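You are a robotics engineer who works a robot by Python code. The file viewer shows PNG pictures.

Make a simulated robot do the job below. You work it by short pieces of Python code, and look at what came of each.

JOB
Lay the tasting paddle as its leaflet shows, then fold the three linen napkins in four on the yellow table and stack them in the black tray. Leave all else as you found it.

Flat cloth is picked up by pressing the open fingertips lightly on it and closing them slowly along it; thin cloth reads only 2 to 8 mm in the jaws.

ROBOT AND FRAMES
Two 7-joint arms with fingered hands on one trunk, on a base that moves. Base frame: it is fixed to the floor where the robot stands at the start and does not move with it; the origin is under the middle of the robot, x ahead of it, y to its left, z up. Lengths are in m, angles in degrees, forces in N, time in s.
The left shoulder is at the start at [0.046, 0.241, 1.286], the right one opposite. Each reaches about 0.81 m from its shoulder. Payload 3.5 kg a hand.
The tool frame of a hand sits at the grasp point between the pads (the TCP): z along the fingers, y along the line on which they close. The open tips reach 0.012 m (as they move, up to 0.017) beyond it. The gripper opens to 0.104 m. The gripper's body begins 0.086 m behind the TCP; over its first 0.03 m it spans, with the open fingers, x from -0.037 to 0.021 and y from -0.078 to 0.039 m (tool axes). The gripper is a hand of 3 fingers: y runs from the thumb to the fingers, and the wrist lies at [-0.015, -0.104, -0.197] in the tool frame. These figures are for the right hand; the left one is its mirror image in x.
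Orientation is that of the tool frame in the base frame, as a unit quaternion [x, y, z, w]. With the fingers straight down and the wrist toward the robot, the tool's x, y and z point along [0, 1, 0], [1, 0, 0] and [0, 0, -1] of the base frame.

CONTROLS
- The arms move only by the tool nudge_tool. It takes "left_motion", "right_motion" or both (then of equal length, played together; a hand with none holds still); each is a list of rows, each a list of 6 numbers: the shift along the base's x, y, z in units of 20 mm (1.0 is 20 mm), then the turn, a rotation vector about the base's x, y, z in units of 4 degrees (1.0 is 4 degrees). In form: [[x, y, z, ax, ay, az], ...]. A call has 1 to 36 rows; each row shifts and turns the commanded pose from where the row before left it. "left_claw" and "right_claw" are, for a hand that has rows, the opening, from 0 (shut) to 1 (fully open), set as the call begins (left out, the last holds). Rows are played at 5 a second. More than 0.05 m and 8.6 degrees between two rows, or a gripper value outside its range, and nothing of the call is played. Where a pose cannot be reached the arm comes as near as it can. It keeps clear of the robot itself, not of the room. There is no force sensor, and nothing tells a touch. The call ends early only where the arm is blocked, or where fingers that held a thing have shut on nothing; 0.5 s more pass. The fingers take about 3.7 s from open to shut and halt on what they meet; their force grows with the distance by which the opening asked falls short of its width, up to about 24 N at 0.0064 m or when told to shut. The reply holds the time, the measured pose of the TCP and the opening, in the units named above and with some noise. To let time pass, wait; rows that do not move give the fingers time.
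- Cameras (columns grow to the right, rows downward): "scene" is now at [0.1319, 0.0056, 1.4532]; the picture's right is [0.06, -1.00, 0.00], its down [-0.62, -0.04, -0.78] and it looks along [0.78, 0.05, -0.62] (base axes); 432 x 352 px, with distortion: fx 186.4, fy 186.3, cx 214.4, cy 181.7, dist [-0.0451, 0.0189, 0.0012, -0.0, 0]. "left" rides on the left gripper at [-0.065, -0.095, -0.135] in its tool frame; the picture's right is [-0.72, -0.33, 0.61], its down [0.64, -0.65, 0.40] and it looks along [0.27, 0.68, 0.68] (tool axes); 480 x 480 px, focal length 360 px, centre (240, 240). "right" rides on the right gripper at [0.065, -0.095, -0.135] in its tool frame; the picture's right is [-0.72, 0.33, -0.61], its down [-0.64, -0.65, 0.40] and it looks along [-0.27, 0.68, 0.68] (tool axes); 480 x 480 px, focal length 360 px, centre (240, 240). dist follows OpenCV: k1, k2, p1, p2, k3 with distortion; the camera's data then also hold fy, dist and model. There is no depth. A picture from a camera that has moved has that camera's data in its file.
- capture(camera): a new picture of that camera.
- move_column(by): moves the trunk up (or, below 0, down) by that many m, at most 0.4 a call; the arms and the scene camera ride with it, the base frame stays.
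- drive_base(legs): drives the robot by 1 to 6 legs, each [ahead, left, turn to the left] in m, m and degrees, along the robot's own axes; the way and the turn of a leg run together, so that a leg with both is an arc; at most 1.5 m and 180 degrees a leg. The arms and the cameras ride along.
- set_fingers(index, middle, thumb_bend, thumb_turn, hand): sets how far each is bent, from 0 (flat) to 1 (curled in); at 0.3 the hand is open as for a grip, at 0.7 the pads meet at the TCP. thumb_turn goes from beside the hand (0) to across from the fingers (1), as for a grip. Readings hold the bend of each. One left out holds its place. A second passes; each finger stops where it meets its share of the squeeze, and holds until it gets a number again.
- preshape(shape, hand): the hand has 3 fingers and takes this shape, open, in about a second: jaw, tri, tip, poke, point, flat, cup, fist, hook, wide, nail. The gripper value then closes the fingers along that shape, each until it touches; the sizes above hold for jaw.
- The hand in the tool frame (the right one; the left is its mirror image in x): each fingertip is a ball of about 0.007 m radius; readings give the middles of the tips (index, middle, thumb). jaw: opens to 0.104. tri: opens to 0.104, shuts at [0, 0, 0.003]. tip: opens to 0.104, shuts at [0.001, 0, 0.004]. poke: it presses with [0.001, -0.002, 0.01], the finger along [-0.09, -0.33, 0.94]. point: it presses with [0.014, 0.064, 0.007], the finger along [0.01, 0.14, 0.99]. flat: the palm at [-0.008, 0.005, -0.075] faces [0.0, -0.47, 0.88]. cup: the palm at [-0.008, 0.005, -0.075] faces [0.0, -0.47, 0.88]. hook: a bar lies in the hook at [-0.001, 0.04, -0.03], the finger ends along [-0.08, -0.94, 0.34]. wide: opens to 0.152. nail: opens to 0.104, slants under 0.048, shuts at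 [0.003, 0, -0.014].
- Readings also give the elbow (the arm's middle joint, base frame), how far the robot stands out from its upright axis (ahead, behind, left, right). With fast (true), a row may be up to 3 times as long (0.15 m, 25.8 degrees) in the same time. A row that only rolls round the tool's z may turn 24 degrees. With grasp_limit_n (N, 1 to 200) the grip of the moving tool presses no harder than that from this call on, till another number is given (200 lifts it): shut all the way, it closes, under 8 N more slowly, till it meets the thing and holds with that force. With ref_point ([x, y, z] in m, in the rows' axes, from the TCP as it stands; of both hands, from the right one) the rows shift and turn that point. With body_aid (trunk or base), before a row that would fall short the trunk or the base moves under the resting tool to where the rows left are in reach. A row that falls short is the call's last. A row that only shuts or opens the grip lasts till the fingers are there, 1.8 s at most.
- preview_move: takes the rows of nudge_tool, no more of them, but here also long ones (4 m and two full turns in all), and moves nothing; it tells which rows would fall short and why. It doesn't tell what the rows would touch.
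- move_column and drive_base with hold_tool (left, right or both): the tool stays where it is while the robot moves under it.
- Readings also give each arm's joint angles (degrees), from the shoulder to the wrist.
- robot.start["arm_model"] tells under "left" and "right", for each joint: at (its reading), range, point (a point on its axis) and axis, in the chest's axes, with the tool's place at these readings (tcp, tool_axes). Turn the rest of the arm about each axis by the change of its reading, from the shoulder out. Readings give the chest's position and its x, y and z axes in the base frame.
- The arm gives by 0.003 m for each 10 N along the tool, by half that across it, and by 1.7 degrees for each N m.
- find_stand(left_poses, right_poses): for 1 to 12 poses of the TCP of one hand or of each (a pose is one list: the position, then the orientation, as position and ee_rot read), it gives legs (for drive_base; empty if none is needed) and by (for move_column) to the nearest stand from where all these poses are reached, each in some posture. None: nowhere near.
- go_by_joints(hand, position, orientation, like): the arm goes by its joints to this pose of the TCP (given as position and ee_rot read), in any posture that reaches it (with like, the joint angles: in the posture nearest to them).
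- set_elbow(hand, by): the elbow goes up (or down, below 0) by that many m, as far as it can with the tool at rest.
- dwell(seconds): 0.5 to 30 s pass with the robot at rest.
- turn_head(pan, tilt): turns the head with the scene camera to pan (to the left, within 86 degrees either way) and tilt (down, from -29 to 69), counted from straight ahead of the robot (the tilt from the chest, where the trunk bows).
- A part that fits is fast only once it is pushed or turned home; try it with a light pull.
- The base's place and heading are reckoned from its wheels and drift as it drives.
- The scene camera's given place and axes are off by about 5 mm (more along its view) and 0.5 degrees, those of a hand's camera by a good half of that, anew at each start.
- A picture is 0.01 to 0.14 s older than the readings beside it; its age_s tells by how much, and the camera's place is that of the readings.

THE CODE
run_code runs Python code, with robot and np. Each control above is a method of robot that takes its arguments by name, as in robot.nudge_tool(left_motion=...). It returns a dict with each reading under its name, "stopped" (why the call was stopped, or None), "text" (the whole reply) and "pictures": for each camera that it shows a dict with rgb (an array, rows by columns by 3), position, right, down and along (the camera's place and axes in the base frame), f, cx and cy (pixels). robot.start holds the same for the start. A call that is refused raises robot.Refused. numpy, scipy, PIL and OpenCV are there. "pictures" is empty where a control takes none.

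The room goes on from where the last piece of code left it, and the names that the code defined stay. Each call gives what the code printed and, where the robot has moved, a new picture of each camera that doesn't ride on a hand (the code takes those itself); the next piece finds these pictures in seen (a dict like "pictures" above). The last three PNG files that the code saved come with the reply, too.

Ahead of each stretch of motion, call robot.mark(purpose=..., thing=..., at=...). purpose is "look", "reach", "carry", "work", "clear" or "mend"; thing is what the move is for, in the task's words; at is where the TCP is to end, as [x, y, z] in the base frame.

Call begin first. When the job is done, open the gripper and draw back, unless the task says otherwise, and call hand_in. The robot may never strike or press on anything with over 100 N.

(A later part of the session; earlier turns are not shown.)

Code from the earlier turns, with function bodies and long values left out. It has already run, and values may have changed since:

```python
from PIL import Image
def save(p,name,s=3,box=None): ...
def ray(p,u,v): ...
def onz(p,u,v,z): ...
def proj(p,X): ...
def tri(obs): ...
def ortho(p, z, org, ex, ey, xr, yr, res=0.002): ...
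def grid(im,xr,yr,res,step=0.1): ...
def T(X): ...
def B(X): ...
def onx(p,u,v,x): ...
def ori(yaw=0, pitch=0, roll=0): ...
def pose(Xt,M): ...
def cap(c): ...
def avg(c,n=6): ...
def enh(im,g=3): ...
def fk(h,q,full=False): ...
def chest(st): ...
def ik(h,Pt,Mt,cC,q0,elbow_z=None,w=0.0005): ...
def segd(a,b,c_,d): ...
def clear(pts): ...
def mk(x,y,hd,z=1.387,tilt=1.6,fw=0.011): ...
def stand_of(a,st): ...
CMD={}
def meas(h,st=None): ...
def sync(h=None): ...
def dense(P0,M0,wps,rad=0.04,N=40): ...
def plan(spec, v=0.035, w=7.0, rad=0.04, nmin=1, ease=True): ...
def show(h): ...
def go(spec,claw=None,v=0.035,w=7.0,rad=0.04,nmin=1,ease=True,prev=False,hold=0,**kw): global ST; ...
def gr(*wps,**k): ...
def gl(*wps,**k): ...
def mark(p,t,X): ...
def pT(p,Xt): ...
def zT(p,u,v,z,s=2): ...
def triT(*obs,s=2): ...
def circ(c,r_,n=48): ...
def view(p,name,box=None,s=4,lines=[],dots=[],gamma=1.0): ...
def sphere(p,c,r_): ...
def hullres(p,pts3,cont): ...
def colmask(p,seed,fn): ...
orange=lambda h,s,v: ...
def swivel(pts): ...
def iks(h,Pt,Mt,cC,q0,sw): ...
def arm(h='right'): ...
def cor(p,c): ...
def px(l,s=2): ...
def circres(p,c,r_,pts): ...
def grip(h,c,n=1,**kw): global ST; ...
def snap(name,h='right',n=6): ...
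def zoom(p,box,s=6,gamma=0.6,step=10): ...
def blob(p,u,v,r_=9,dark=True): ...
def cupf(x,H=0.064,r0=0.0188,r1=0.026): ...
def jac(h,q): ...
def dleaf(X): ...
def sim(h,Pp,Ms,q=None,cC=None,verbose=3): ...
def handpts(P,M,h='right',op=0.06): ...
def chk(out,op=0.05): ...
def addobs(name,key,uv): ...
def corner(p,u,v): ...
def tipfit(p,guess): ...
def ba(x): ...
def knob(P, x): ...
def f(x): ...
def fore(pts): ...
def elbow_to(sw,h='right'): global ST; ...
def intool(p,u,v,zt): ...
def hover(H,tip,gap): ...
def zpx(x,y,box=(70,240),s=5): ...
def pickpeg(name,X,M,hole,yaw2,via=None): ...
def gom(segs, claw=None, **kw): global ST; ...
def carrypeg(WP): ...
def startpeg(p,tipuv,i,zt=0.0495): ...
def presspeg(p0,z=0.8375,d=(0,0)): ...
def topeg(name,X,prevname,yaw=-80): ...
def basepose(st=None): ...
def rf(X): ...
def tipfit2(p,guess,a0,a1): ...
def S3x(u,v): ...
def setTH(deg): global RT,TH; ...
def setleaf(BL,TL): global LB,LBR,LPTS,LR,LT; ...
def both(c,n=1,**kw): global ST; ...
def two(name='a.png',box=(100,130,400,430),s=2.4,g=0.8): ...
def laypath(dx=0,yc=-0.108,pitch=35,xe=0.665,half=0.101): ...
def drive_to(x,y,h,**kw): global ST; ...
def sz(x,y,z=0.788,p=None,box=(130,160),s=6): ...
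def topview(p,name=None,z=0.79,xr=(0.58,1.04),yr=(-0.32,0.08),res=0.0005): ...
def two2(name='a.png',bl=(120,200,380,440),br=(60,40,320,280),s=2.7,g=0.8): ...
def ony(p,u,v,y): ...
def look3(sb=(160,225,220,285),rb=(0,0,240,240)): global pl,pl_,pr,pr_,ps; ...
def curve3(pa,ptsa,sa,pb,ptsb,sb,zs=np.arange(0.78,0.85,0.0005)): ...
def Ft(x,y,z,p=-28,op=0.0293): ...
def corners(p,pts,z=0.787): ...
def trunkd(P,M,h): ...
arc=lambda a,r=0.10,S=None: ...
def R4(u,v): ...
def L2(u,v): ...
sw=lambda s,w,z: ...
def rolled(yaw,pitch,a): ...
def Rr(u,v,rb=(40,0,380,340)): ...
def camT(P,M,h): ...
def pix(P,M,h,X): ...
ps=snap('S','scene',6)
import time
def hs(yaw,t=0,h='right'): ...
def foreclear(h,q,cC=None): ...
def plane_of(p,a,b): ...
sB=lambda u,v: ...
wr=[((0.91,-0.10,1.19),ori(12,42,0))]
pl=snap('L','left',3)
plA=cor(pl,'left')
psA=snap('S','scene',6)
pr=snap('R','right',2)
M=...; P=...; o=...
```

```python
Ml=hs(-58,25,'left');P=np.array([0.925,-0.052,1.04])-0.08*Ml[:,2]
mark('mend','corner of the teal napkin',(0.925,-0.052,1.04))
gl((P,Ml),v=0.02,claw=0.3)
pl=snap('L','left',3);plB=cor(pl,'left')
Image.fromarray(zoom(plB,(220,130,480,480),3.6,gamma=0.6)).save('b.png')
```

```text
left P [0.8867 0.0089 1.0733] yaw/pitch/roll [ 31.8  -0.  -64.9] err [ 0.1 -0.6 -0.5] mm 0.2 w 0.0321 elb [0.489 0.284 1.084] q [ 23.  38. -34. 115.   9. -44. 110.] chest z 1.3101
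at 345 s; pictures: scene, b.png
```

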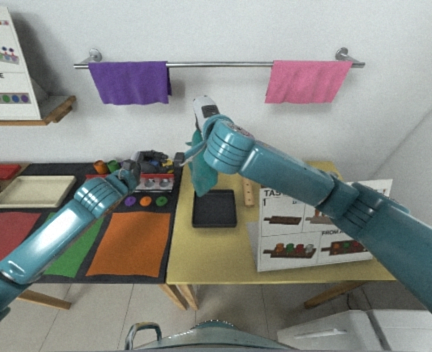

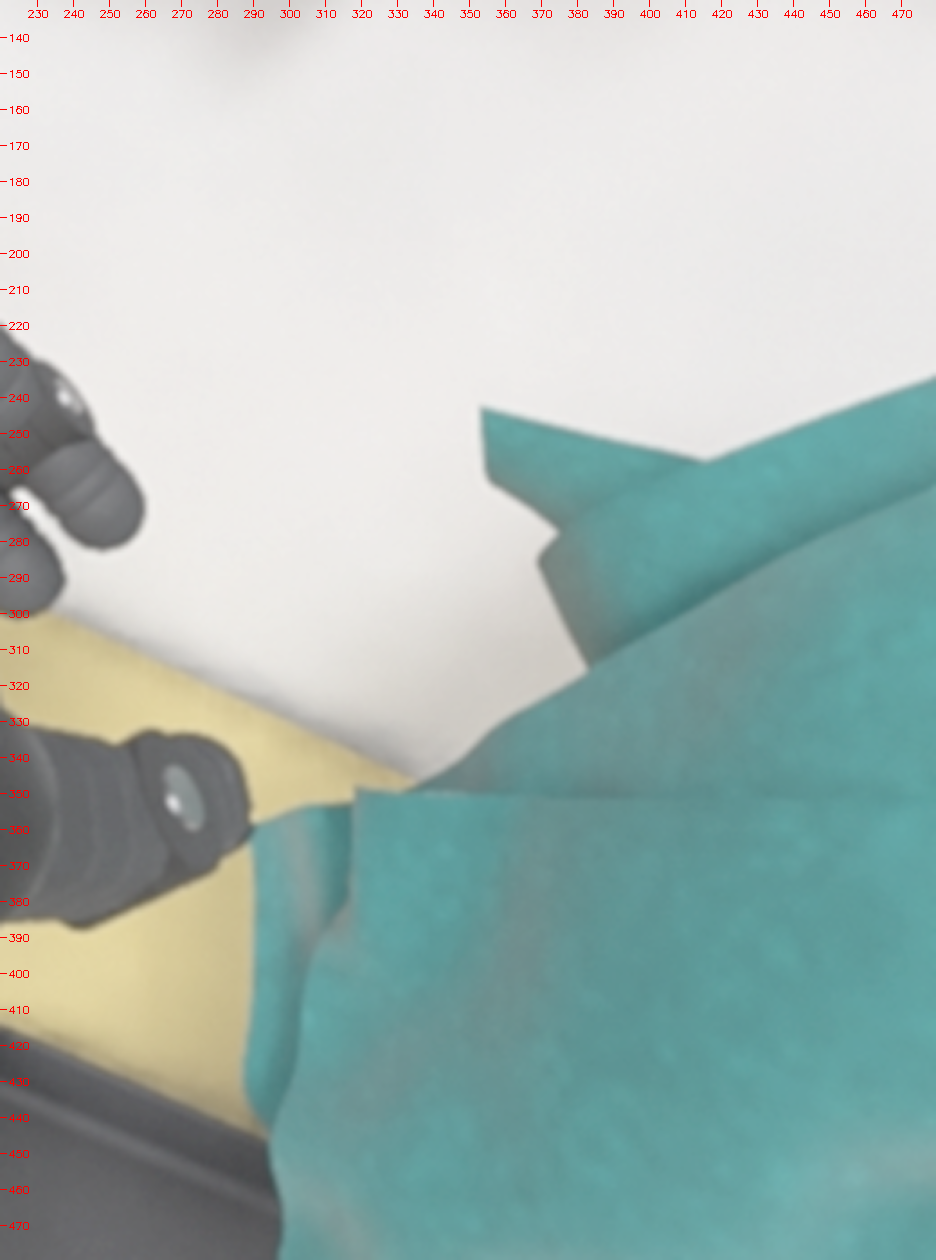

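```python
for nm,a,b in (('L4c',(287.5,177),(318.5,348)),('L3c',(282,214),(288.5,359)),('ear',(255,101),(353.5,243)),('ear2',(267,114),(355,262)),('k',(289,125),(369,285)),('L3low',(315,251),(288,431)),('L4low',(319,243),(296,445))):
    X,e=tri([(plA,*a),(plB,*b)]);print(nm,T(X).round(4),e)
print('L3 free edge');curve3(plB,[(296,356),(304,353.5),(315,353)],1,plA,[(282,214),(285,199),(294,188)],1,zs=np.arange(0.97,1.1,0.0005))
print('L3 side');curve3(plB,[(290,375),(290,395),(289,415)],1,plA,[(282,214),(296,229),(308,244),(315,251)],1,zs=np.arange(0.95,1.1,0.0005))
print('L4 side');curve3(plB,[(317,365),(316,381),(307,394),(303,420)],1,plA,[(287.5,177),(295,187),(301,197),(303,214),(313,230),(319,243)],1,zs=np.arange(0.95,1.1,0.0005))
Image.fromarray(zoom(plB,(270,320,380,460),9,gamma=0.7)).save('b.png')
```

```text
L4c [ 0.9112 -0.0436  1.0456] [0.0001, 0.0001]
L3c [ 0.9389 -0.047   0.9983] [0.0009, 0.0009]
ear [ 0.9586 -0.0415  1.0941] [0.0006, 0.0006]
ear2 [ 0.9608 -0.0511  1.0814] [0.0008, 0.0008]
k [ 0.9704 -0.0741  1.0647] [0.0011, 0.0011]
L3low [ 0.9004 -0.0592  0.9771] [0.0003, 0.0003]
L4low [ 0.8771 -0.0518  1.0023] [0.0015, 0.0015]
L3 free edge
(296, 356) [ 0.9432 -0.0511  1.    ] 0.1
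(304, 353.5) [ 0.933  -0.0496  1.0155] 0.1
(315, 353) [ 0.9321 -0.0549  1.021 ] 0.2
L3 side
(290, 375) [ 0.9298 -0.0502  0.994 ] 0.2
(290, 395) [ 0.923  -0.0564  0.983 ] 0.1
(289, 415) [ 0.9139 -0.0606  0.9745] 0.1
L4 side
(317, 365) [ 0.9032 -0.0453  1.0405] 0.1
(316, 381) [ 0.9751 -0.0958  0.95  ] 0.9
(307, 394) [ 0.9214 -0.0645  0.993 ] 0.0
(303, 420) [ 0.9181 -0.0739  0.97  ] 1.4
at 345 s; pictures: b.png
```

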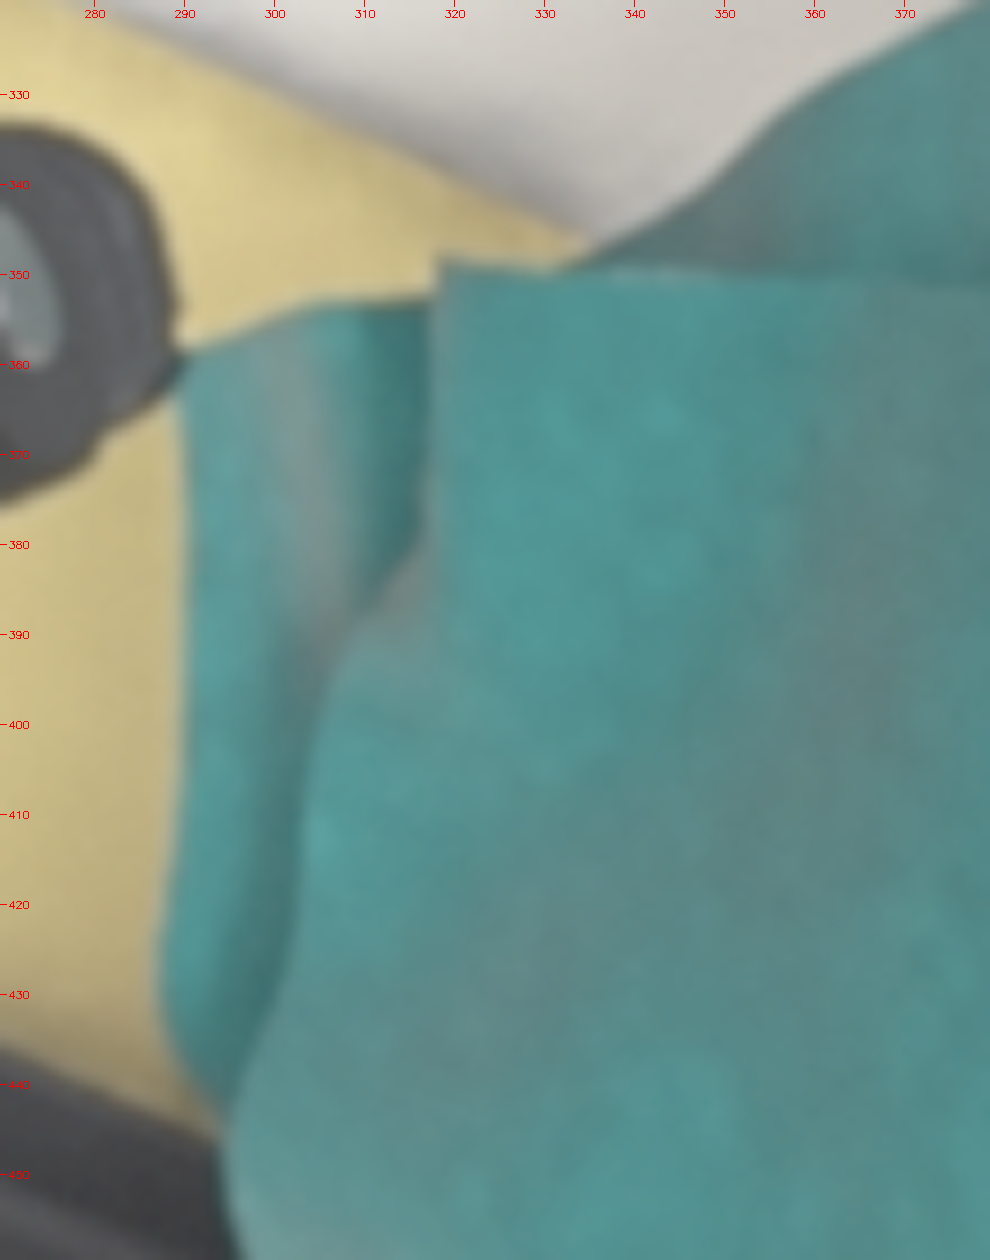

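```python
Ml=hs(-78,20,'left')
wl=[((0.868,0.025,1.035),Ml)];wr=[((0.91,-0.10,1.19),ori(67,42))]
o=plan({'left':wl,'right':wr},v=0.02,w=5)
sim('left',o['left'][1],o['left'][2],verbose=6);sim('right',o['right'][1],o['right'][2],verbose=4)
mark('mend','corner of the teal napkin',(0.879,-0.066,1.005))
go({'left':wl,'right':wr},v=0.02,w=5,hold=3)
time.sleep(2.5)
pl=snap('L','left',3);plA=cor(pl,'left');psA=snap('S','scene',6)
Image.fromarray(zoom(plA,(220,130,480,480),3.4,gamma=0.6)).save('b.png')
Image.fromarray(zoom(psA,(170,130,225,205),14,gamma=0.8)).save('s.png')
```

```text
0 [0.887 0.009 1.074] [ 23.  38. -33. 115.   9. -44. 110.] err 0.000 sw -49 elb [0.49 0.28 1.08] leaf: fore 0.409 hand 0.286 cam 0.347
6 [0.878 0.017 1.056] [ 25.  46. -38. 110.  21. -27. 105.] err 0.000 sw -60 elb [0.48 0.32 1.11] leaf: fore 0.437 hand 0.289 cam 0.369
12 [0.869 0.025 1.036] [ 38.  55. -59. 101.  38.  -5.  98.] err 0.000 sw -79 elb [0.5  0.34 1.16] leaf: fore 0.465 hand 0.294 cam 0.392
13 [0.868 0.025 1.035] [ 39.  56. -61. 100.  39.  -4.  98.] err 0.000 sw -81 elb [0.51 0.35 1.16] leaf: fore 0.467 hand 0.294 cam 0.393
0 [ 0.91 -0.1   1.19] [ 62.  13. -64. 107.  -7. -76.  62.] err 0.000 sw 56 elb [ 0.64 -0.41  1.17] leaf: fore 0.220 hand 0.233 cam 0.285
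4 [ 0.91 -0.1   1.19] [ 64.  22. -63. 108.   8. -55.  55.] err 0.000 sw 60 elb [ 0.64 -0.46  1.18] leaf: fore 0.229 hand 0.222 cam 0.254
8 [ 0.91 -0.1   1.19] [ 73.  31. -71. 101.  34. -28.  40.] err 0.000 sw 72 elb [ 0.64 -0.5   1.22] leaf: fore 0.233 hand 0.212 cam 0.222
12 [ 0.91 -0.1   1.19] [ 113.   24. -129.   86.   68.   22.   39.] err 0.000 sw 125 elb [ 0.65 -0.47  1.39] leaf: fore 0.232 hand 0.212 cam 0.200
13 [ 0.91 -0.1   1.19] [ 114.   22. -131.   84.   66.   25.   43.] err 0.000 sw 127 elb [ 0.65 -0.47  1.39] leaf: fore 0.233 hand 0.212 cam 0.199
left P [0.8692 0.0239 1.0343] yaw/pitch/roll [ 12.5  -0.4 -70.1] err [ 1.2 -1.1 -0.7] mm 0.2 w 0.0321 elb [0.507 0.346 1.16 ] q [ 39.  55. -61. 100.  39.  -4.  98.] chest z 1.3091
right P [ 0.9095 -0.1     1.1892] yaw/pitch/roll [66.8 42.  -0. ] err [-0.5 -0.  -0.8] mm 0.2 w 0.0 elb [ 0.655 -0.474  1.379] q [ 111.   24. -127.   84.   60.   22.   45.] chest z 1.3091
at 350 s; pictures: scene, b.png, s.png
```

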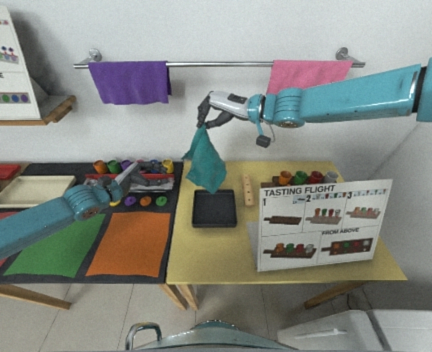

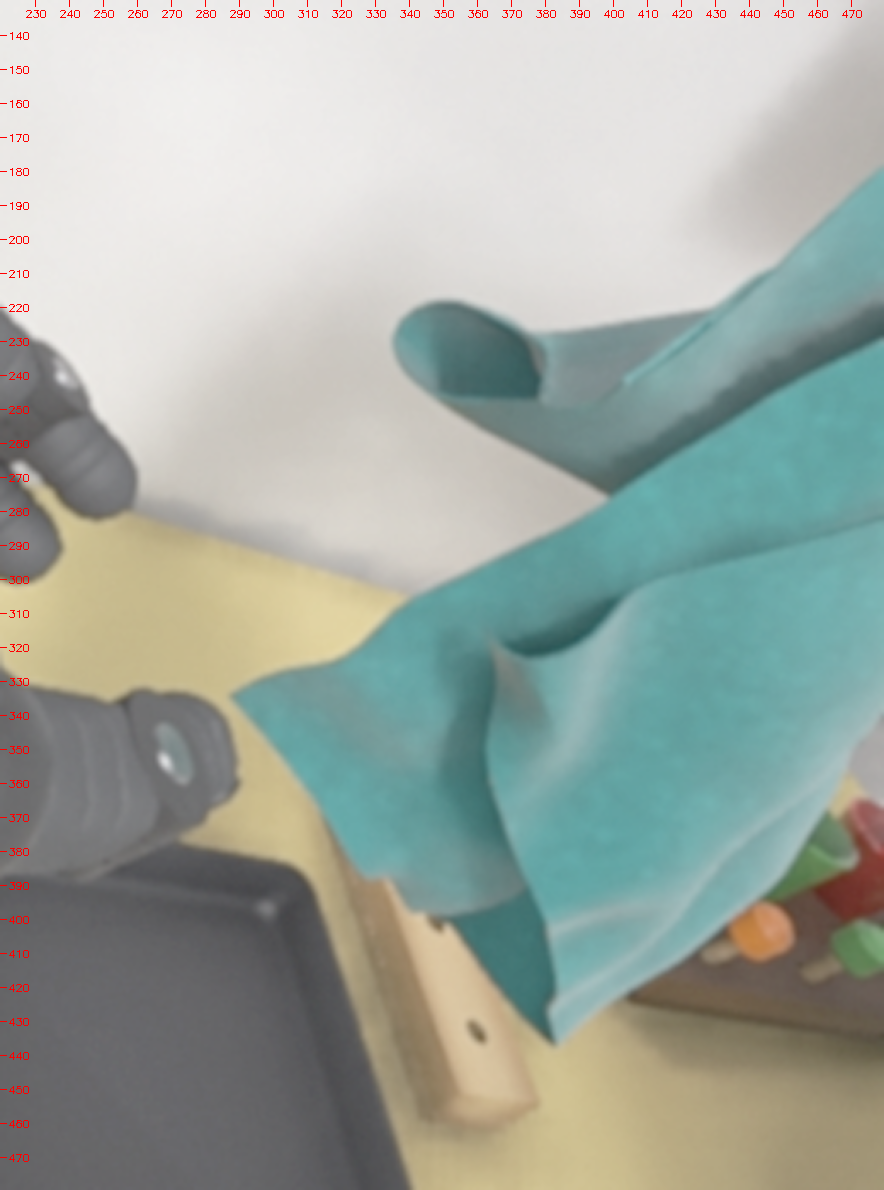

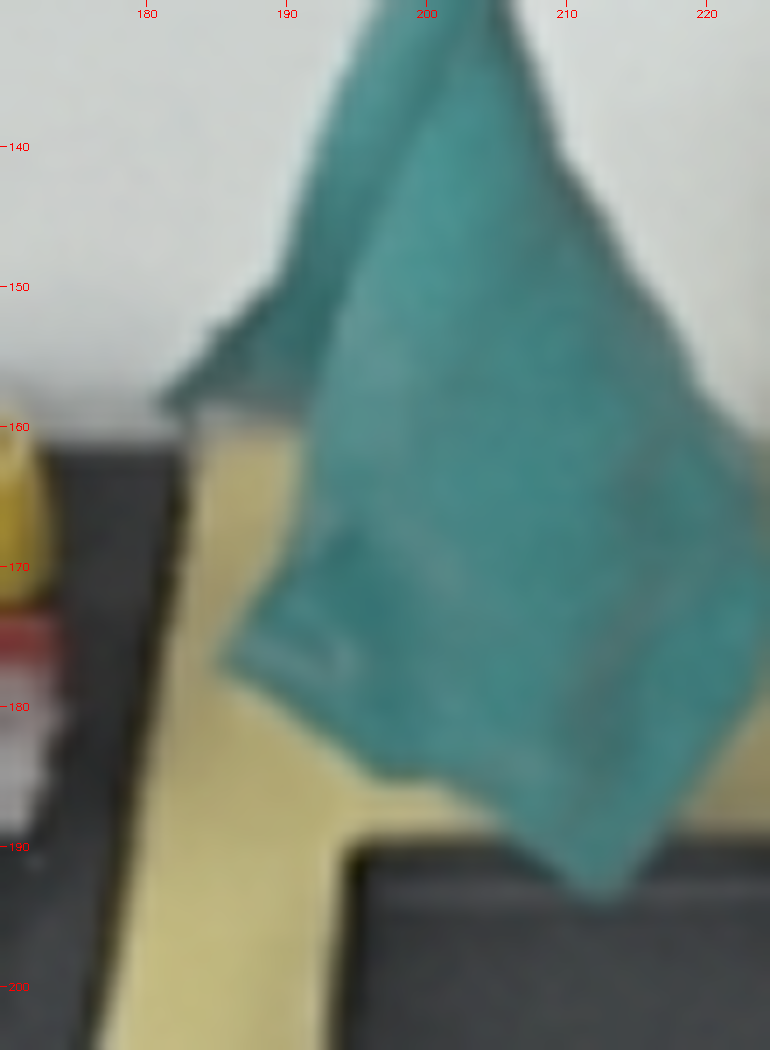

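```python
for nm,a,b in (('L3c',(287.5,334),(185,177)),('L3low',(338,397),(197,185.3)),('tube',(383,437),(212.5,194)),('L4c',(364,318),(193,166))):
    X,e=tri([(plA,*a),(psA,*b)]);print(nm,T(X).round(4),e)
print('free');curve3(plA,[(305,327),(321,323),(335,310)],1,psA,[(185,177),(188,173),(190.5,168),(191.5,160)],1,zs=np.arange(0.98,1.1,0.0005))
print('side');curve3(plA,[(300,350),(312,366),(326,388)],1,psA,[(185,177),(190,180.5),(197,185.3)],1,zs=np.arange(0.95,1.05,0.0005))
```

```text
L3c [ 0.8974 -0.0313  0.9956] [0.0011, 0.0011]
L3low [ 0.8693 -0.0728  0.9814] [0.003, 0.003]
tube [ 0.8549 -0.1255  0.9579] [0.0009, 0.0009]
L4c [ 0.8955 -0.0632  1.0377] [0.0092, 0.0092]
free
(305, 327) [ 0.8941 -0.0362  1.007 ] 0.1
(321, 323) [ 0.8909 -0.041   1.0165] 0.0
(335, 310) [ 0.8958 -0.0476  1.0255] 0.0
side
(300, 350) [ 0.8926 -0.0454  0.987 ] 0.1
(312, 366) [ 0.8869 -0.0579  0.9805] 0.0
(326, 388) [ 0.8774 -0.0721  0.9725] 0.7
at 350 s; pictures: none, as the robot has not moved
```

```python
Pg=np.array([0.890,-0.049,1.001]);Ml=hs(-78,18,'left')
wl=[(Pg-0.04*Ml[:,2]+[0.004,0,0],Ml),(Pg,Ml)]
o=plan({'left':wl},v=0.014);sim('left',o['left'][1],o['left'][2],verbose=2)
mark('mend','corner of the teal napkin',Pg)
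gl(*wl,v=0.014,rad=0.015)
grip('left',0,grasp_limit_n=12)
pl=snap('L','left',3);pl_=cor(pl,'left');ps=snap('S','scene',3)
Image.fromarray(zoom(pl_,(180,130,480,480),3.2,gamma=0.6)).save('b.png')
Image.fromarray(zoom(ps,(150,120,235,205),11,gamma=0.8)).save('s.png')
```

```text
0 [0.868 0.025 1.035] [ 39.  56. -61. 100.  39.  -4.  98.] err 0.000 sw -81 elb [0.51 0.35 1.16] leaf: fore 0.467 hand 0.294 cam 0.393
2 [0.876 0.01  1.026] [ 39.  52. -60.  98.  38.  -4.  97.] err 0.000 sw -78 elb [0.51 0.33 1.15] leaf: fore 0.450 hand 0.281 cam 0.376
4 [ 0.884 -0.011  1.015] [ 38.  47. -59.  94.  37.  -4.  96.] err 0.000 sw -73 elb [0.52 0.31 1.13] leaf: fore 0.428 hand 0.263 cam 0.353
6 [ 0.888 -0.034  1.006] [ 36.  42. -57.  92.  35.  -5.  95.] err 0.000 sw -68 elb [0.53 0.29 1.11] leaf: fore 0.404 hand 0.243 cam 0.329
8 [ 0.89  -0.049  1.001] [ 35.  39. -56.  91.  33.  -7.  94.] err 0.000 sw -65 elb [0.53 0.28 1.1 ] leaf: fore 0.389 hand 0.230 cam 0.313
left P [ 0.8905 -0.0501  0.9996] yaw/pitch/roll [ 12.6  -0.6 -71.9] err [ 0.5 -1.1 -1.4] mm 0.2 w 0.0321 elb [0.529 0.281 1.104] q [ 36.  39. -56.  90.  34.  -7.  94.] chest z 1.3091
None t 354.7 [[-0.0072, 0.0013, 0.0036], [0.0116, -0.0004, 0.0059], [-0.0008, -0.0077, 0.0031]] [0.7, 0.71, 0.7, 1.0]
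left P [ 0.8908 -0.0501  0.9997] yaw/pitch/roll [ 12.1  -0.2 -71.9] err [ 0.8 -1.1 -1.3] mm 0.1 w 0.0 elb [0.53  0.28  1.105] q [ 36.  39. -56.  90.  34.  -7.  94.] chest z 1.3091
at 355 s; pictures: scene, b.png, s.png
```

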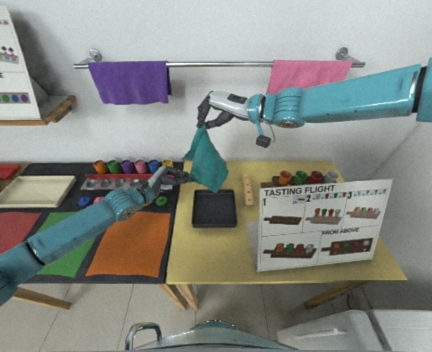

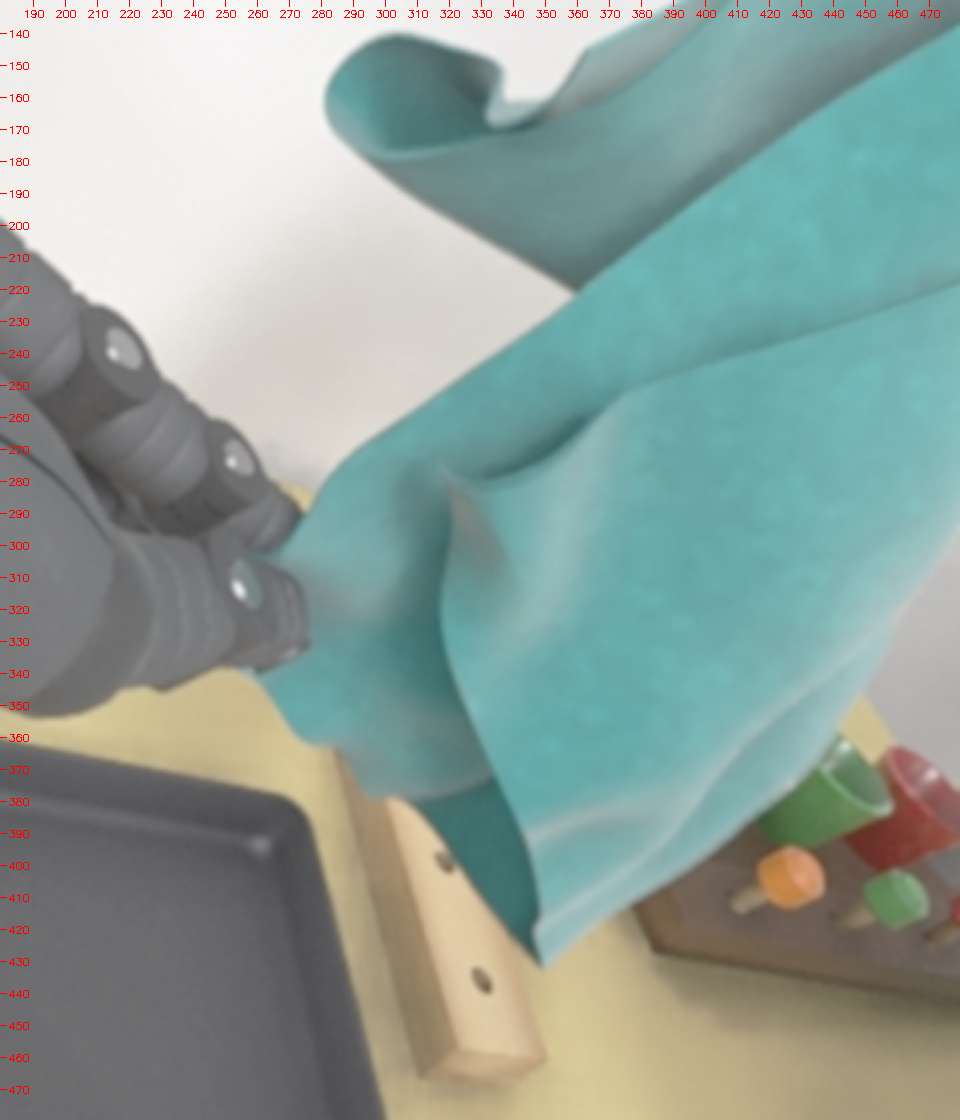

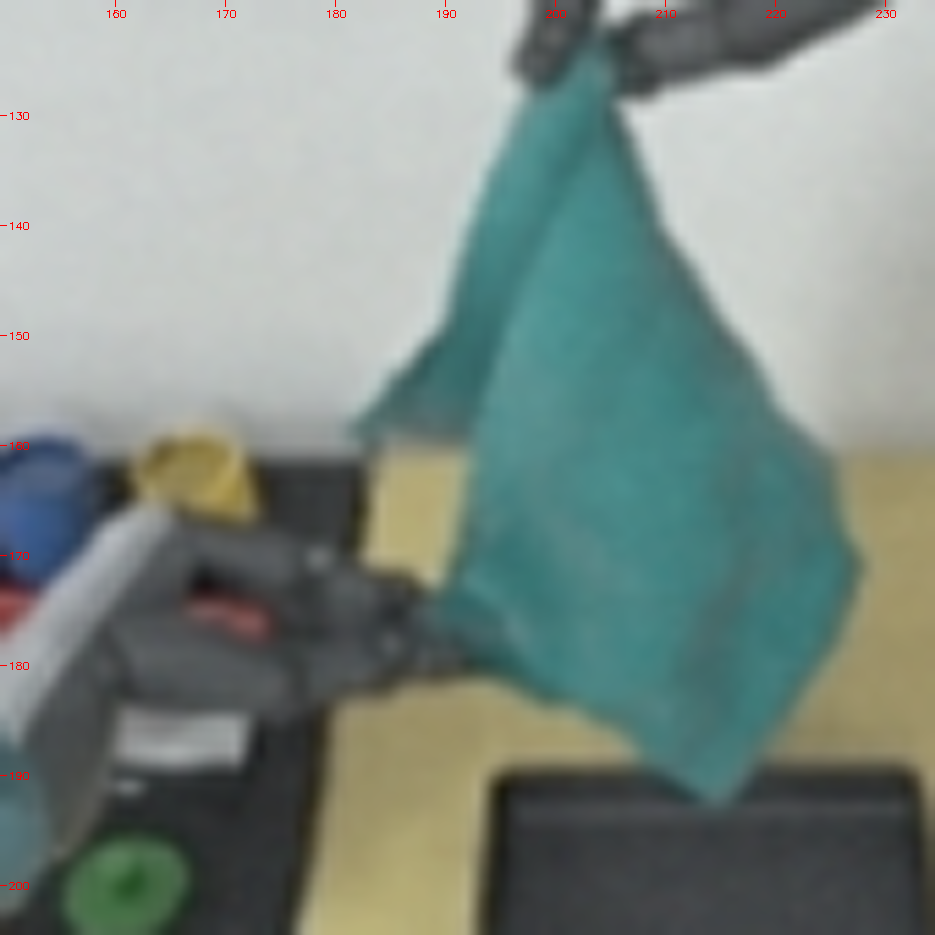

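```python
wl=[((0.885,-0.015,1.07),ori(5,15,-45)),((0.87,0.0,1.13),ori(0,30,-15)),((0.86,0.0,1.16),ori(0,33))]
wr=[((0.895,-0.145,1.18),ori(50,25)),((0.875,-0.195,1.17),ori(22,28)),((0.86,-0.212,1.16),ori(0,33))]
o=plan({'left':wl,'right':wr},v=0.02,w=6)
sim('left',o['left'][1],o['left'][2],verbose=4);sim('right',o['right'][1],o['right'][2],verbose=2)
print(np.linalg.norm(o['left'][1]-o['right'][1],axis=1).round(3))
```

```text
0 [ 0.89  -0.049  1.001] [ 35.  39. -56.  91.  34.  -7.  94.] err 0.000 sw -65 elb [0.53 0.28 1.1 ] leaf: fore 0.389 hand 0.230 cam 0.313
4 [ 0.886 -0.025  1.05 ] [ 35.  42. -47. 108.  22. -37.  92.] err 0.000 sw -59 elb [0.53 0.3  1.12] leaf: fore 0.396 hand 0.250 cam 0.314
8 [ 0.878 -0.009  1.096] [ 44.  43. -50. 120.  14. -61.  86.] err 0.000 sw -60 elb [0.55 0.3  1.14] leaf: fore 0.399 hand 0.270 cam 0.309
12 [ 0.868 -0.     1.136] [ 52.  40. -57. 127.   6. -80.  76.] err 0.000 sw -62 elb [0.58 0.29 1.16] leaf: fore 0.396 hand 0.287 cam 0.299
16 [0.86 0.   1.16] [ 59.  37. -61. 129.   4. -90.  67.] err 0.000 sw -63 elb [0.6  0.27 1.17] leaf: fore 0.395 hand 0.296 cam 0.295
0 [ 0.91 -0.1   1.19] [ 112.   24. -127.   84.   60.   23.   46.] err 0.000 sw 123 elb [ 0.65 -0.47  1.38] leaf: fore 0.233 hand 0.212 cam 0.199
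2 [ 0.905 -0.114  1.187] [ 114.   27. -126.   90.   63.   12.   44.] err 0.000 sw 122 elb [ 0.65 -0.49  1.39] leaf: fore 0.247 hand 0.212 cam 0.213
4 [ 0.899 -0.132  1.183] [ 115.   30. -122.   96.   66.   -2.   43.] err 0.000 sw 117 elb [ 0.64 -0.5   1.39] leaf: fore 0.267 hand 0.208 cam 0.230
6 [ 0.893 -0.149  1.179] [ 110.   35. -111.  102.   59.  -20.   48.] err 0.000 sw 108 elb [ 0.63 -0.52  1.37] leaf: fore 0.280 hand 0.198 cam 0.242
8 [ 0.886 -0.167  1.176] [ 103.   39. -102.  110.   41.  -35.   64.] err 0.000 sw 99 elb [ 0.63 -0.54  1.34] leaf: fore 0.279 hand 0.185 cam 0.243
10 [ 0.879 -0.184  1.172] [ 99.  40. -98. 116.  31. -49.  75.] err 0.000 sw 96 elb [ 0.63 -0.54  1.33] leaf: fore 0.281 hand 0.171 cam 0.245
12 [ 0.872 -0.198  1.168] [ 97.  39. -97. 121.  23. -64.  84.] err 0.000 sw 95 elb [ 0.63 -0.54  1.32] leaf: fore 0.282 hand 0.158 cam 0.246
14 [ 0.865 -0.207  1.163] [ 94.  35. -98. 124.  18. -80.  93.] err 0.000 sw 94 elb [ 0.64 -0.52  1.31] leaf: fore 0.281 hand 0.148 cam 0.247
16 [ 0.86  -0.212  1.16 ] [ 93.  32. -98. 125.  15. -90.  97.] err 0.000 sw 94 elb [ 0.65 -0.5   1.3 ] leaf: fore 0.282 hand 0.142 cam 0.247
[0.197 0.191 0.182 0.175 0.171 0.169 0.17  0.173 0.177 0.183 0.189 0.196 0.2   0.204 0.207 0.211 0.212]
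at 355 s; pictures: none, as the robot has not moved
```

```python
mark('mend','teal napkin',(0.86,-0.106,1.16))
go({'left':wl,'right':wr},v=0.02,w=6,hold=3)
time.sleep(2)
look3(rb=(0,0,480,480))
Image.fromarray(zoom(ps,(130,110,290,250),6,gamma=0.8)).save('s.png')
```

```text
left P [ 0.8605 -0.0016  1.1592] yaw/pitch/roll [-0.1 33.   0. ] err [ 0.5 -1.6 -0.8] mm 0.1 w 0.0 elb [0.603 0.271 1.176] q [ 59.  37. -62. 129.   3. -90.  68.] chest z 1.3104
right P [ 0.8591 -0.2122  1.1592] yaw/pitch/roll [ 0.2 33.2 -0. ] err [-0.9 -0.2 -0.8] mm 0.3 w 0.0 elb [ 0.649 -0.505  1.299] q [ 92.  32. -97. 125.  14. -91.  96.] chest z 1.3104
at 362 s; pictures: scene, a.png, s.png
```

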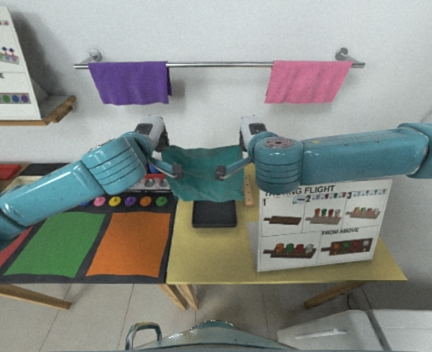

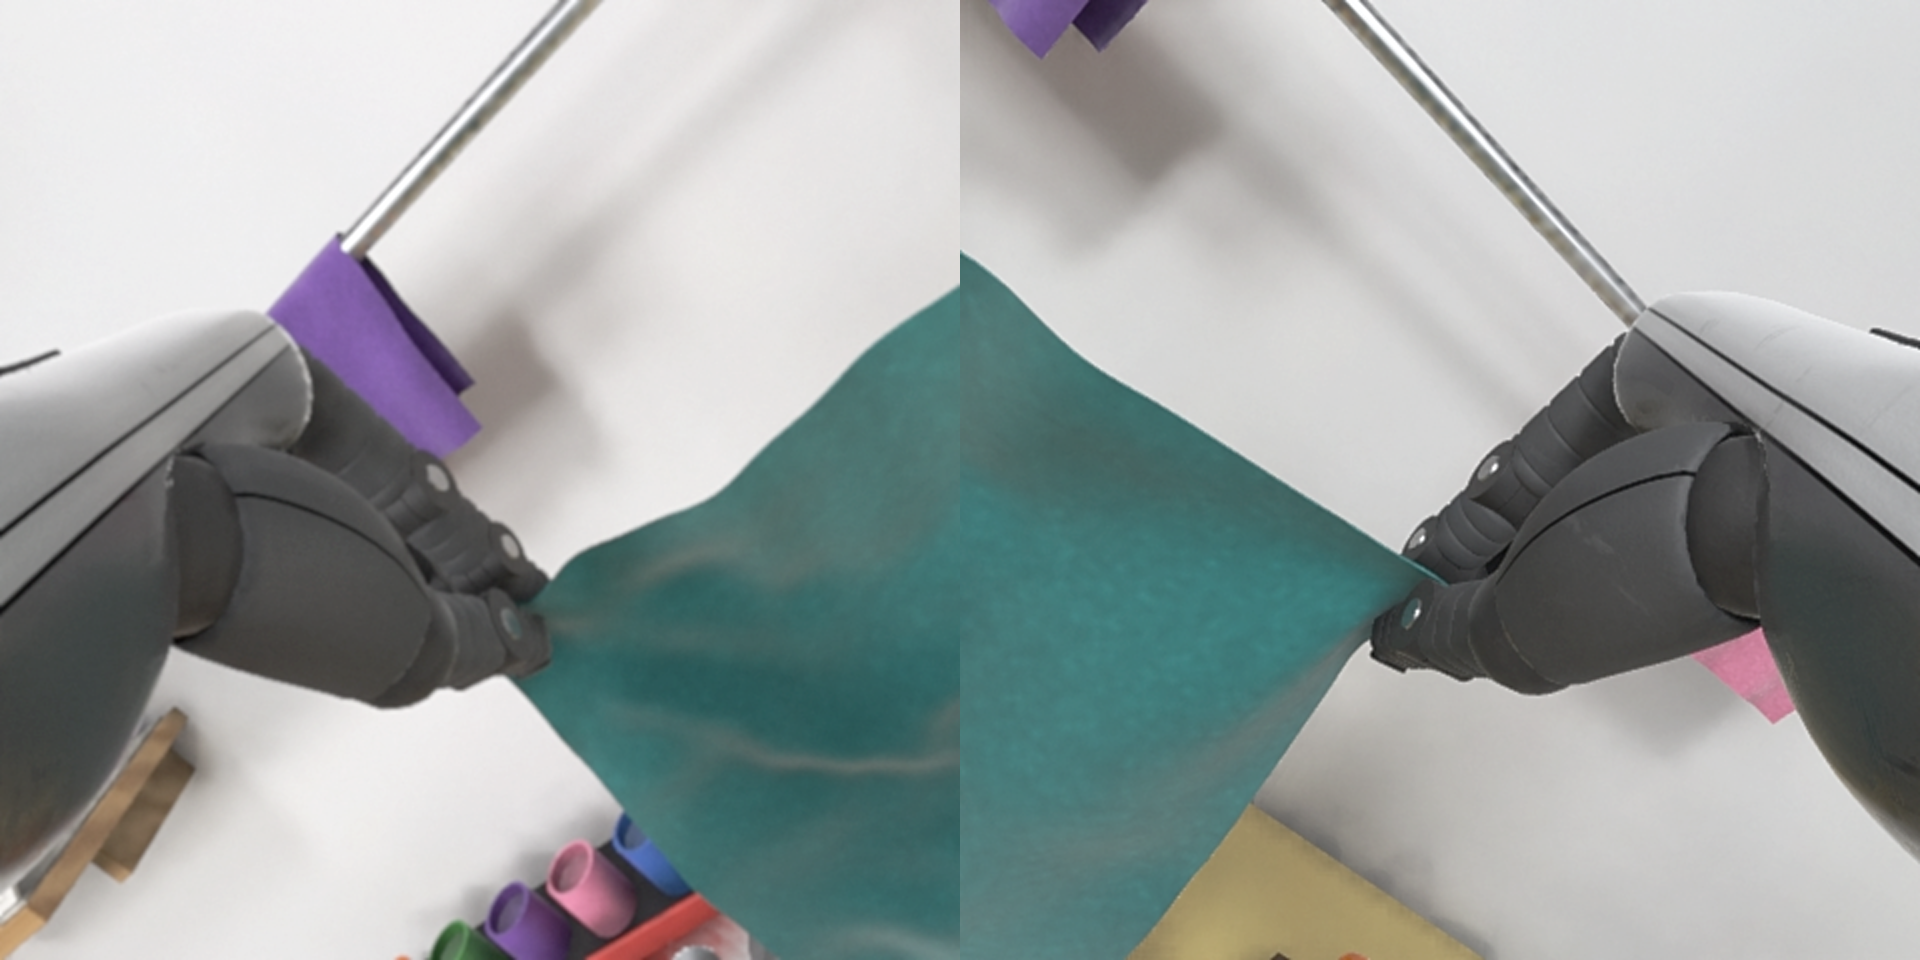

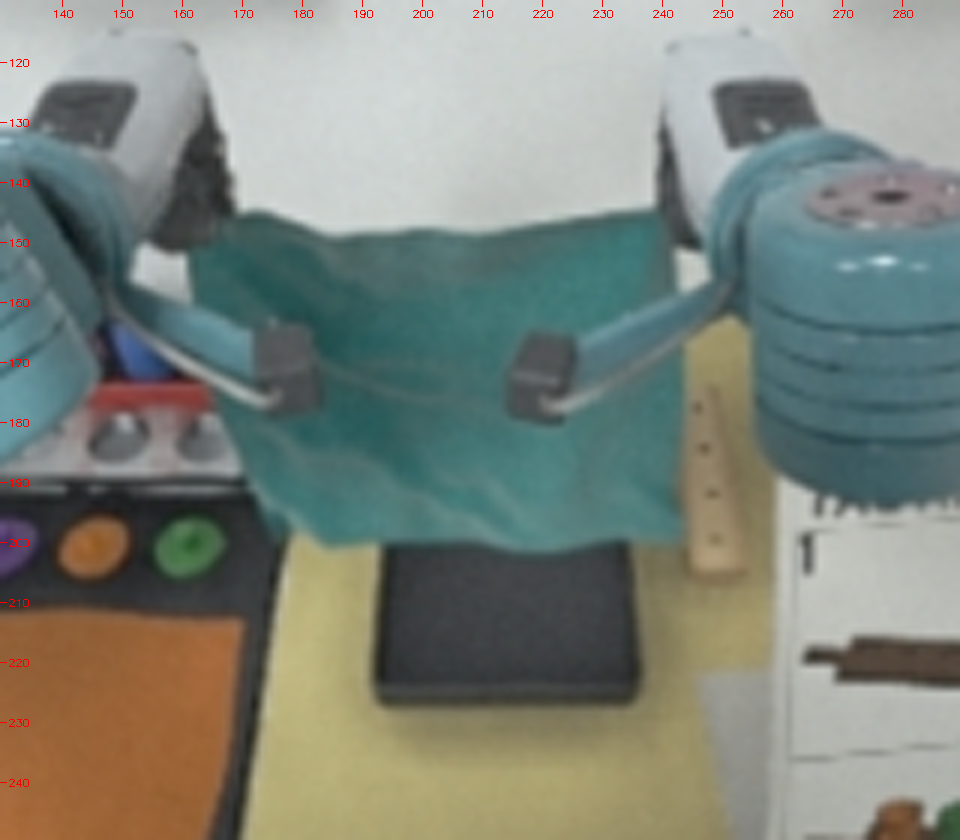

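```python
yl,yr_=0.008,-0.212
def pairwps(pts,yawl=0,yawr=0): return {'left':[((x,yl,z),ori(yawl,p)) for x,z,p in pts],'right':[((x,yr_,z),ori(yawr,p)) for x,z,p in pts]}
pts=[(0.80,1.09,28),(0.79,1.035,25),(0.76,1.003,22),(0.70,0.955,14),(0.635,0.905,5),(0.68,0.875,2),(0.745,0.81,0)]
o=plan(pairwps(pts,-5,5),v=0.02,rad=0.02)
for h in ('left','right'): sim(h,o[h][1],o[h][2],verbose=3)
print([trunkd(P,M,'right')[:2] for P,M in zip(o['right'][1][::3],o['right'][2][::3])])
print([dleaf(handpts(P,M,'right',0.01)).round(3) for P,M in zip(o['right'][1],o['right'][2])])
```

```text
0 [0.86 0.   1.16] [ 59.  37. -61. 129.   4. -90.  68.] err 0.000 sw -64 elb [0.6  0.27 1.18] leaf: fore 0.395 hand 0.296 cam 0.295
3 [0.828 0.004 1.122] [ 54.  41. -63. 134.   2. -88.  69.] err 0.000 sw -65 elb [0.58 0.29 1.16] leaf: fore 0.400 hand 0.283 cam 0.299
6 [0.797 0.008 1.073] [ 47.  45. -67. 137.  -2. -84.  72.] err 0.000 sw -66 elb [0.55 0.31 1.15] leaf: fore 0.401 hand 0.276 cam 0.303
9 [0.776 0.008 1.02 ] [ 42.  46. -71. 135.  -7. -81.  75.] err 0.000 sw -66 elb [0.53 0.31 1.13] leaf: fore 0.392 hand 0.276 cam 0.297
12 [0.732 0.008 0.981] [ 36.  46. -74. 136. -10. -83.  77.] err 0.000 sw -65 elb [0.51 0.31 1.12] leaf: fore 0.400 hand 0.280 cam 0.307
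15 [0.686 0.008 0.945] [ 32.  47. -77. 138. -11. -85.  78.] err 0.000 sw -62 elb [0.5  0.31 1.11] leaf: fore 0.408 hand 0.286 cam 0.319
18 [0.643 0.008 0.906] [ 27.  46. -80. 136. -10. -85.  80.] err 0.000 sw -59 elb [0.48 0.31 1.1 ] leaf: fore 0.412 hand 0.292 cam 0.327
21 [0.686 0.008 0.868] [ 31.  44. -78. 124.  -2. -76.  78.] err 0.000 sw -64 elb [0.5 0.3 1.1] leaf: fore 0.372 hand 0.283 cam 0.286
24 [0.728 0.008 0.827] [ 34.  39. -77. 109.   1. -67.  76.] err 0.000 sw -67 elb [0.51 0.28 1.1 ] leaf: fore 0.340 hand 0.286 cam 0.254
26 [0.745 0.008 0.81 ] [ 35.  37. -77. 103.   3. -63.  75.] err 0.000 sw -67 elb [0.52 0.27 1.09] leaf: fore 0.330 hand 0.288 cam 0.244
0 [ 0.86  -0.212  1.16 ] [ 92.  32. -97. 124.  15. -91.  96.] err 0.000 sw 93 elb [ 0.65 -0.5   1.3 ] leaf: fore 0.282 hand 0.142 cam 0.247
3 [ 0.828 -0.212  1.122] [  89.   33. -100.  129.   12.  -91.   98.] err 0.000 sw 93 elb [ 0.64 -0.51  1.28] leaf: fore 0.274 hand 0.103 cam 0.239
6 [ 0.797 -0.212  1.073] [  84.   34. -105.  132.    6.  -91.  101.] err 0.000 sw 92 elb [ 0.64 -0.52  1.26] leaf: fore 0.262 hand 0.069 cam 0.232
9 [ 0.776 -0.212  1.02 ] [  78.   33. -109.  130.    2.  -90.  104.] err 0.000 sw 92 elb [ 0.63 -0.51  1.23] leaf: fore 0.249 hand 0.061 cam 0.224
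12 [ 0.732 -0.212  0.981] [  73.   32. -112.  132.    1.  -93.  106.] err 0.000 sw 89 elb [ 0.63 -0.51  1.21] leaf: fore 0.256 hand 0.071 cam 0.238
15 [ 0.686 -0.212  0.945] [  68.   30. -114.  133.    1.  -95.  108.] err 0.000 sw 85 elb [ 0.62 -0.5   1.18] leaf: fore 0.248 hand 0.085 cam 0.254
18 [ 0.643 -0.212  0.906] [  63.   29. -117.  132.    2.  -95.  109.] err 0.000 sw 82 elb [ 0.61 -0.5   1.16] leaf: fore 0.244 hand 0.098 cam 0.265
21 [ 0.686 -0.212  0.868] [  64.   29. -115.  119.    8.  -81.  107.] err 0.000 sw 87 elb [ 0.61 -0.49  1.16] leaf: fore 0.219 hand 0.065 cam 0.213
24 [ 0.728 -0.212  0.827] [  63.   26. -114.  105.   10.  -70.  105.] err 0.000 sw 91 elb [ 0.62 -0.48  1.16] leaf: fore 0.160 hand 0.057 cam 0.167
26 [ 0.745 -0.212  0.81 ] [  63.   25. -114.   99.   11.  -65.  104.] err 0.000 sw 93 elb [ 0.62 -0.47  1.15] leaf: fore 0.136 hand 0.054 cam 0.151
[(np.float64(0.301), np.float64(0.369)), (np.float64(0.28), np.float64(0.338)), (np.float64(0.262), np.float64(0.31)), (np.float64(0.249), np.float64(0.294)), (np.float64(0.221), np.float64(0.259)), (np.float64(0.196), np.float64(0.224)), (np.float64(0.177), np.float64(0.196)), (np.float64(0.22), np.float64(0.245)), (np.float64(0.26), np.float64(0.29))]
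[np.float64(0.125), np.float64(0.116), np.float64(0.1), np.float64(0.085), np.float64(0.072), np.float64(0.061), np.float64(0.051), np.float64(0.041), np.float64(0.038), np.float64(0.039), np.float64(0.042), np.float64(0.045), np.float64(0.049), np.float64(0.053), np.float64(0.058), np.float64(0.063), np.float64(0.069), np.float64(0.074), np.float64(0.076), np.float64(0.063), np.float64(0.051), np.float64(0.042), np.float64(0.028), np.float64(0.026), np.float64(0.026), np.float64(0.037), np.float64(0.042)]
at 362 s; pictures: none, as the robot has not moved
```

```python
mark('work','first fold of the teal napkin',(0.685,-0.102,0.945))
go(pairwps([(0.805,1.09,28),(0.795,1.035,25),(0.765,1.003,20),(0.685,0.945,8)],-5,5),v=0.018,rad=0.02)
look3(rb=(0,0,480,480))
Image.fromarray(zoom(ps,(130,180,290,300),6,gamma=0.8)).save('s.png')
```

```text
left P [0.6854 0.0069 0.944 ] yaw/pitch/roll [-5.   7.9 -0.1] err [ 0.4 -1.1 -1. ] mm 0.2 w 0.0 elb [0.504 0.309 1.113] q [ 33.  46. -75. 137.  -4. -86.  77.] chest z 1.3098
right P [ 0.6838 -0.2121  0.944 ] yaw/pitch/roll [ 4.9  7.8 -0.1] err [-1.2 -0.1 -1. ] mm 0.2 w 0.0 elb [ 0.625 -0.501  1.191] q [  70.   31. -113.  133.    8.  -93.  107.] chest z 1.3098
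at 366 s; pictures: scene, a.png, s.png
```

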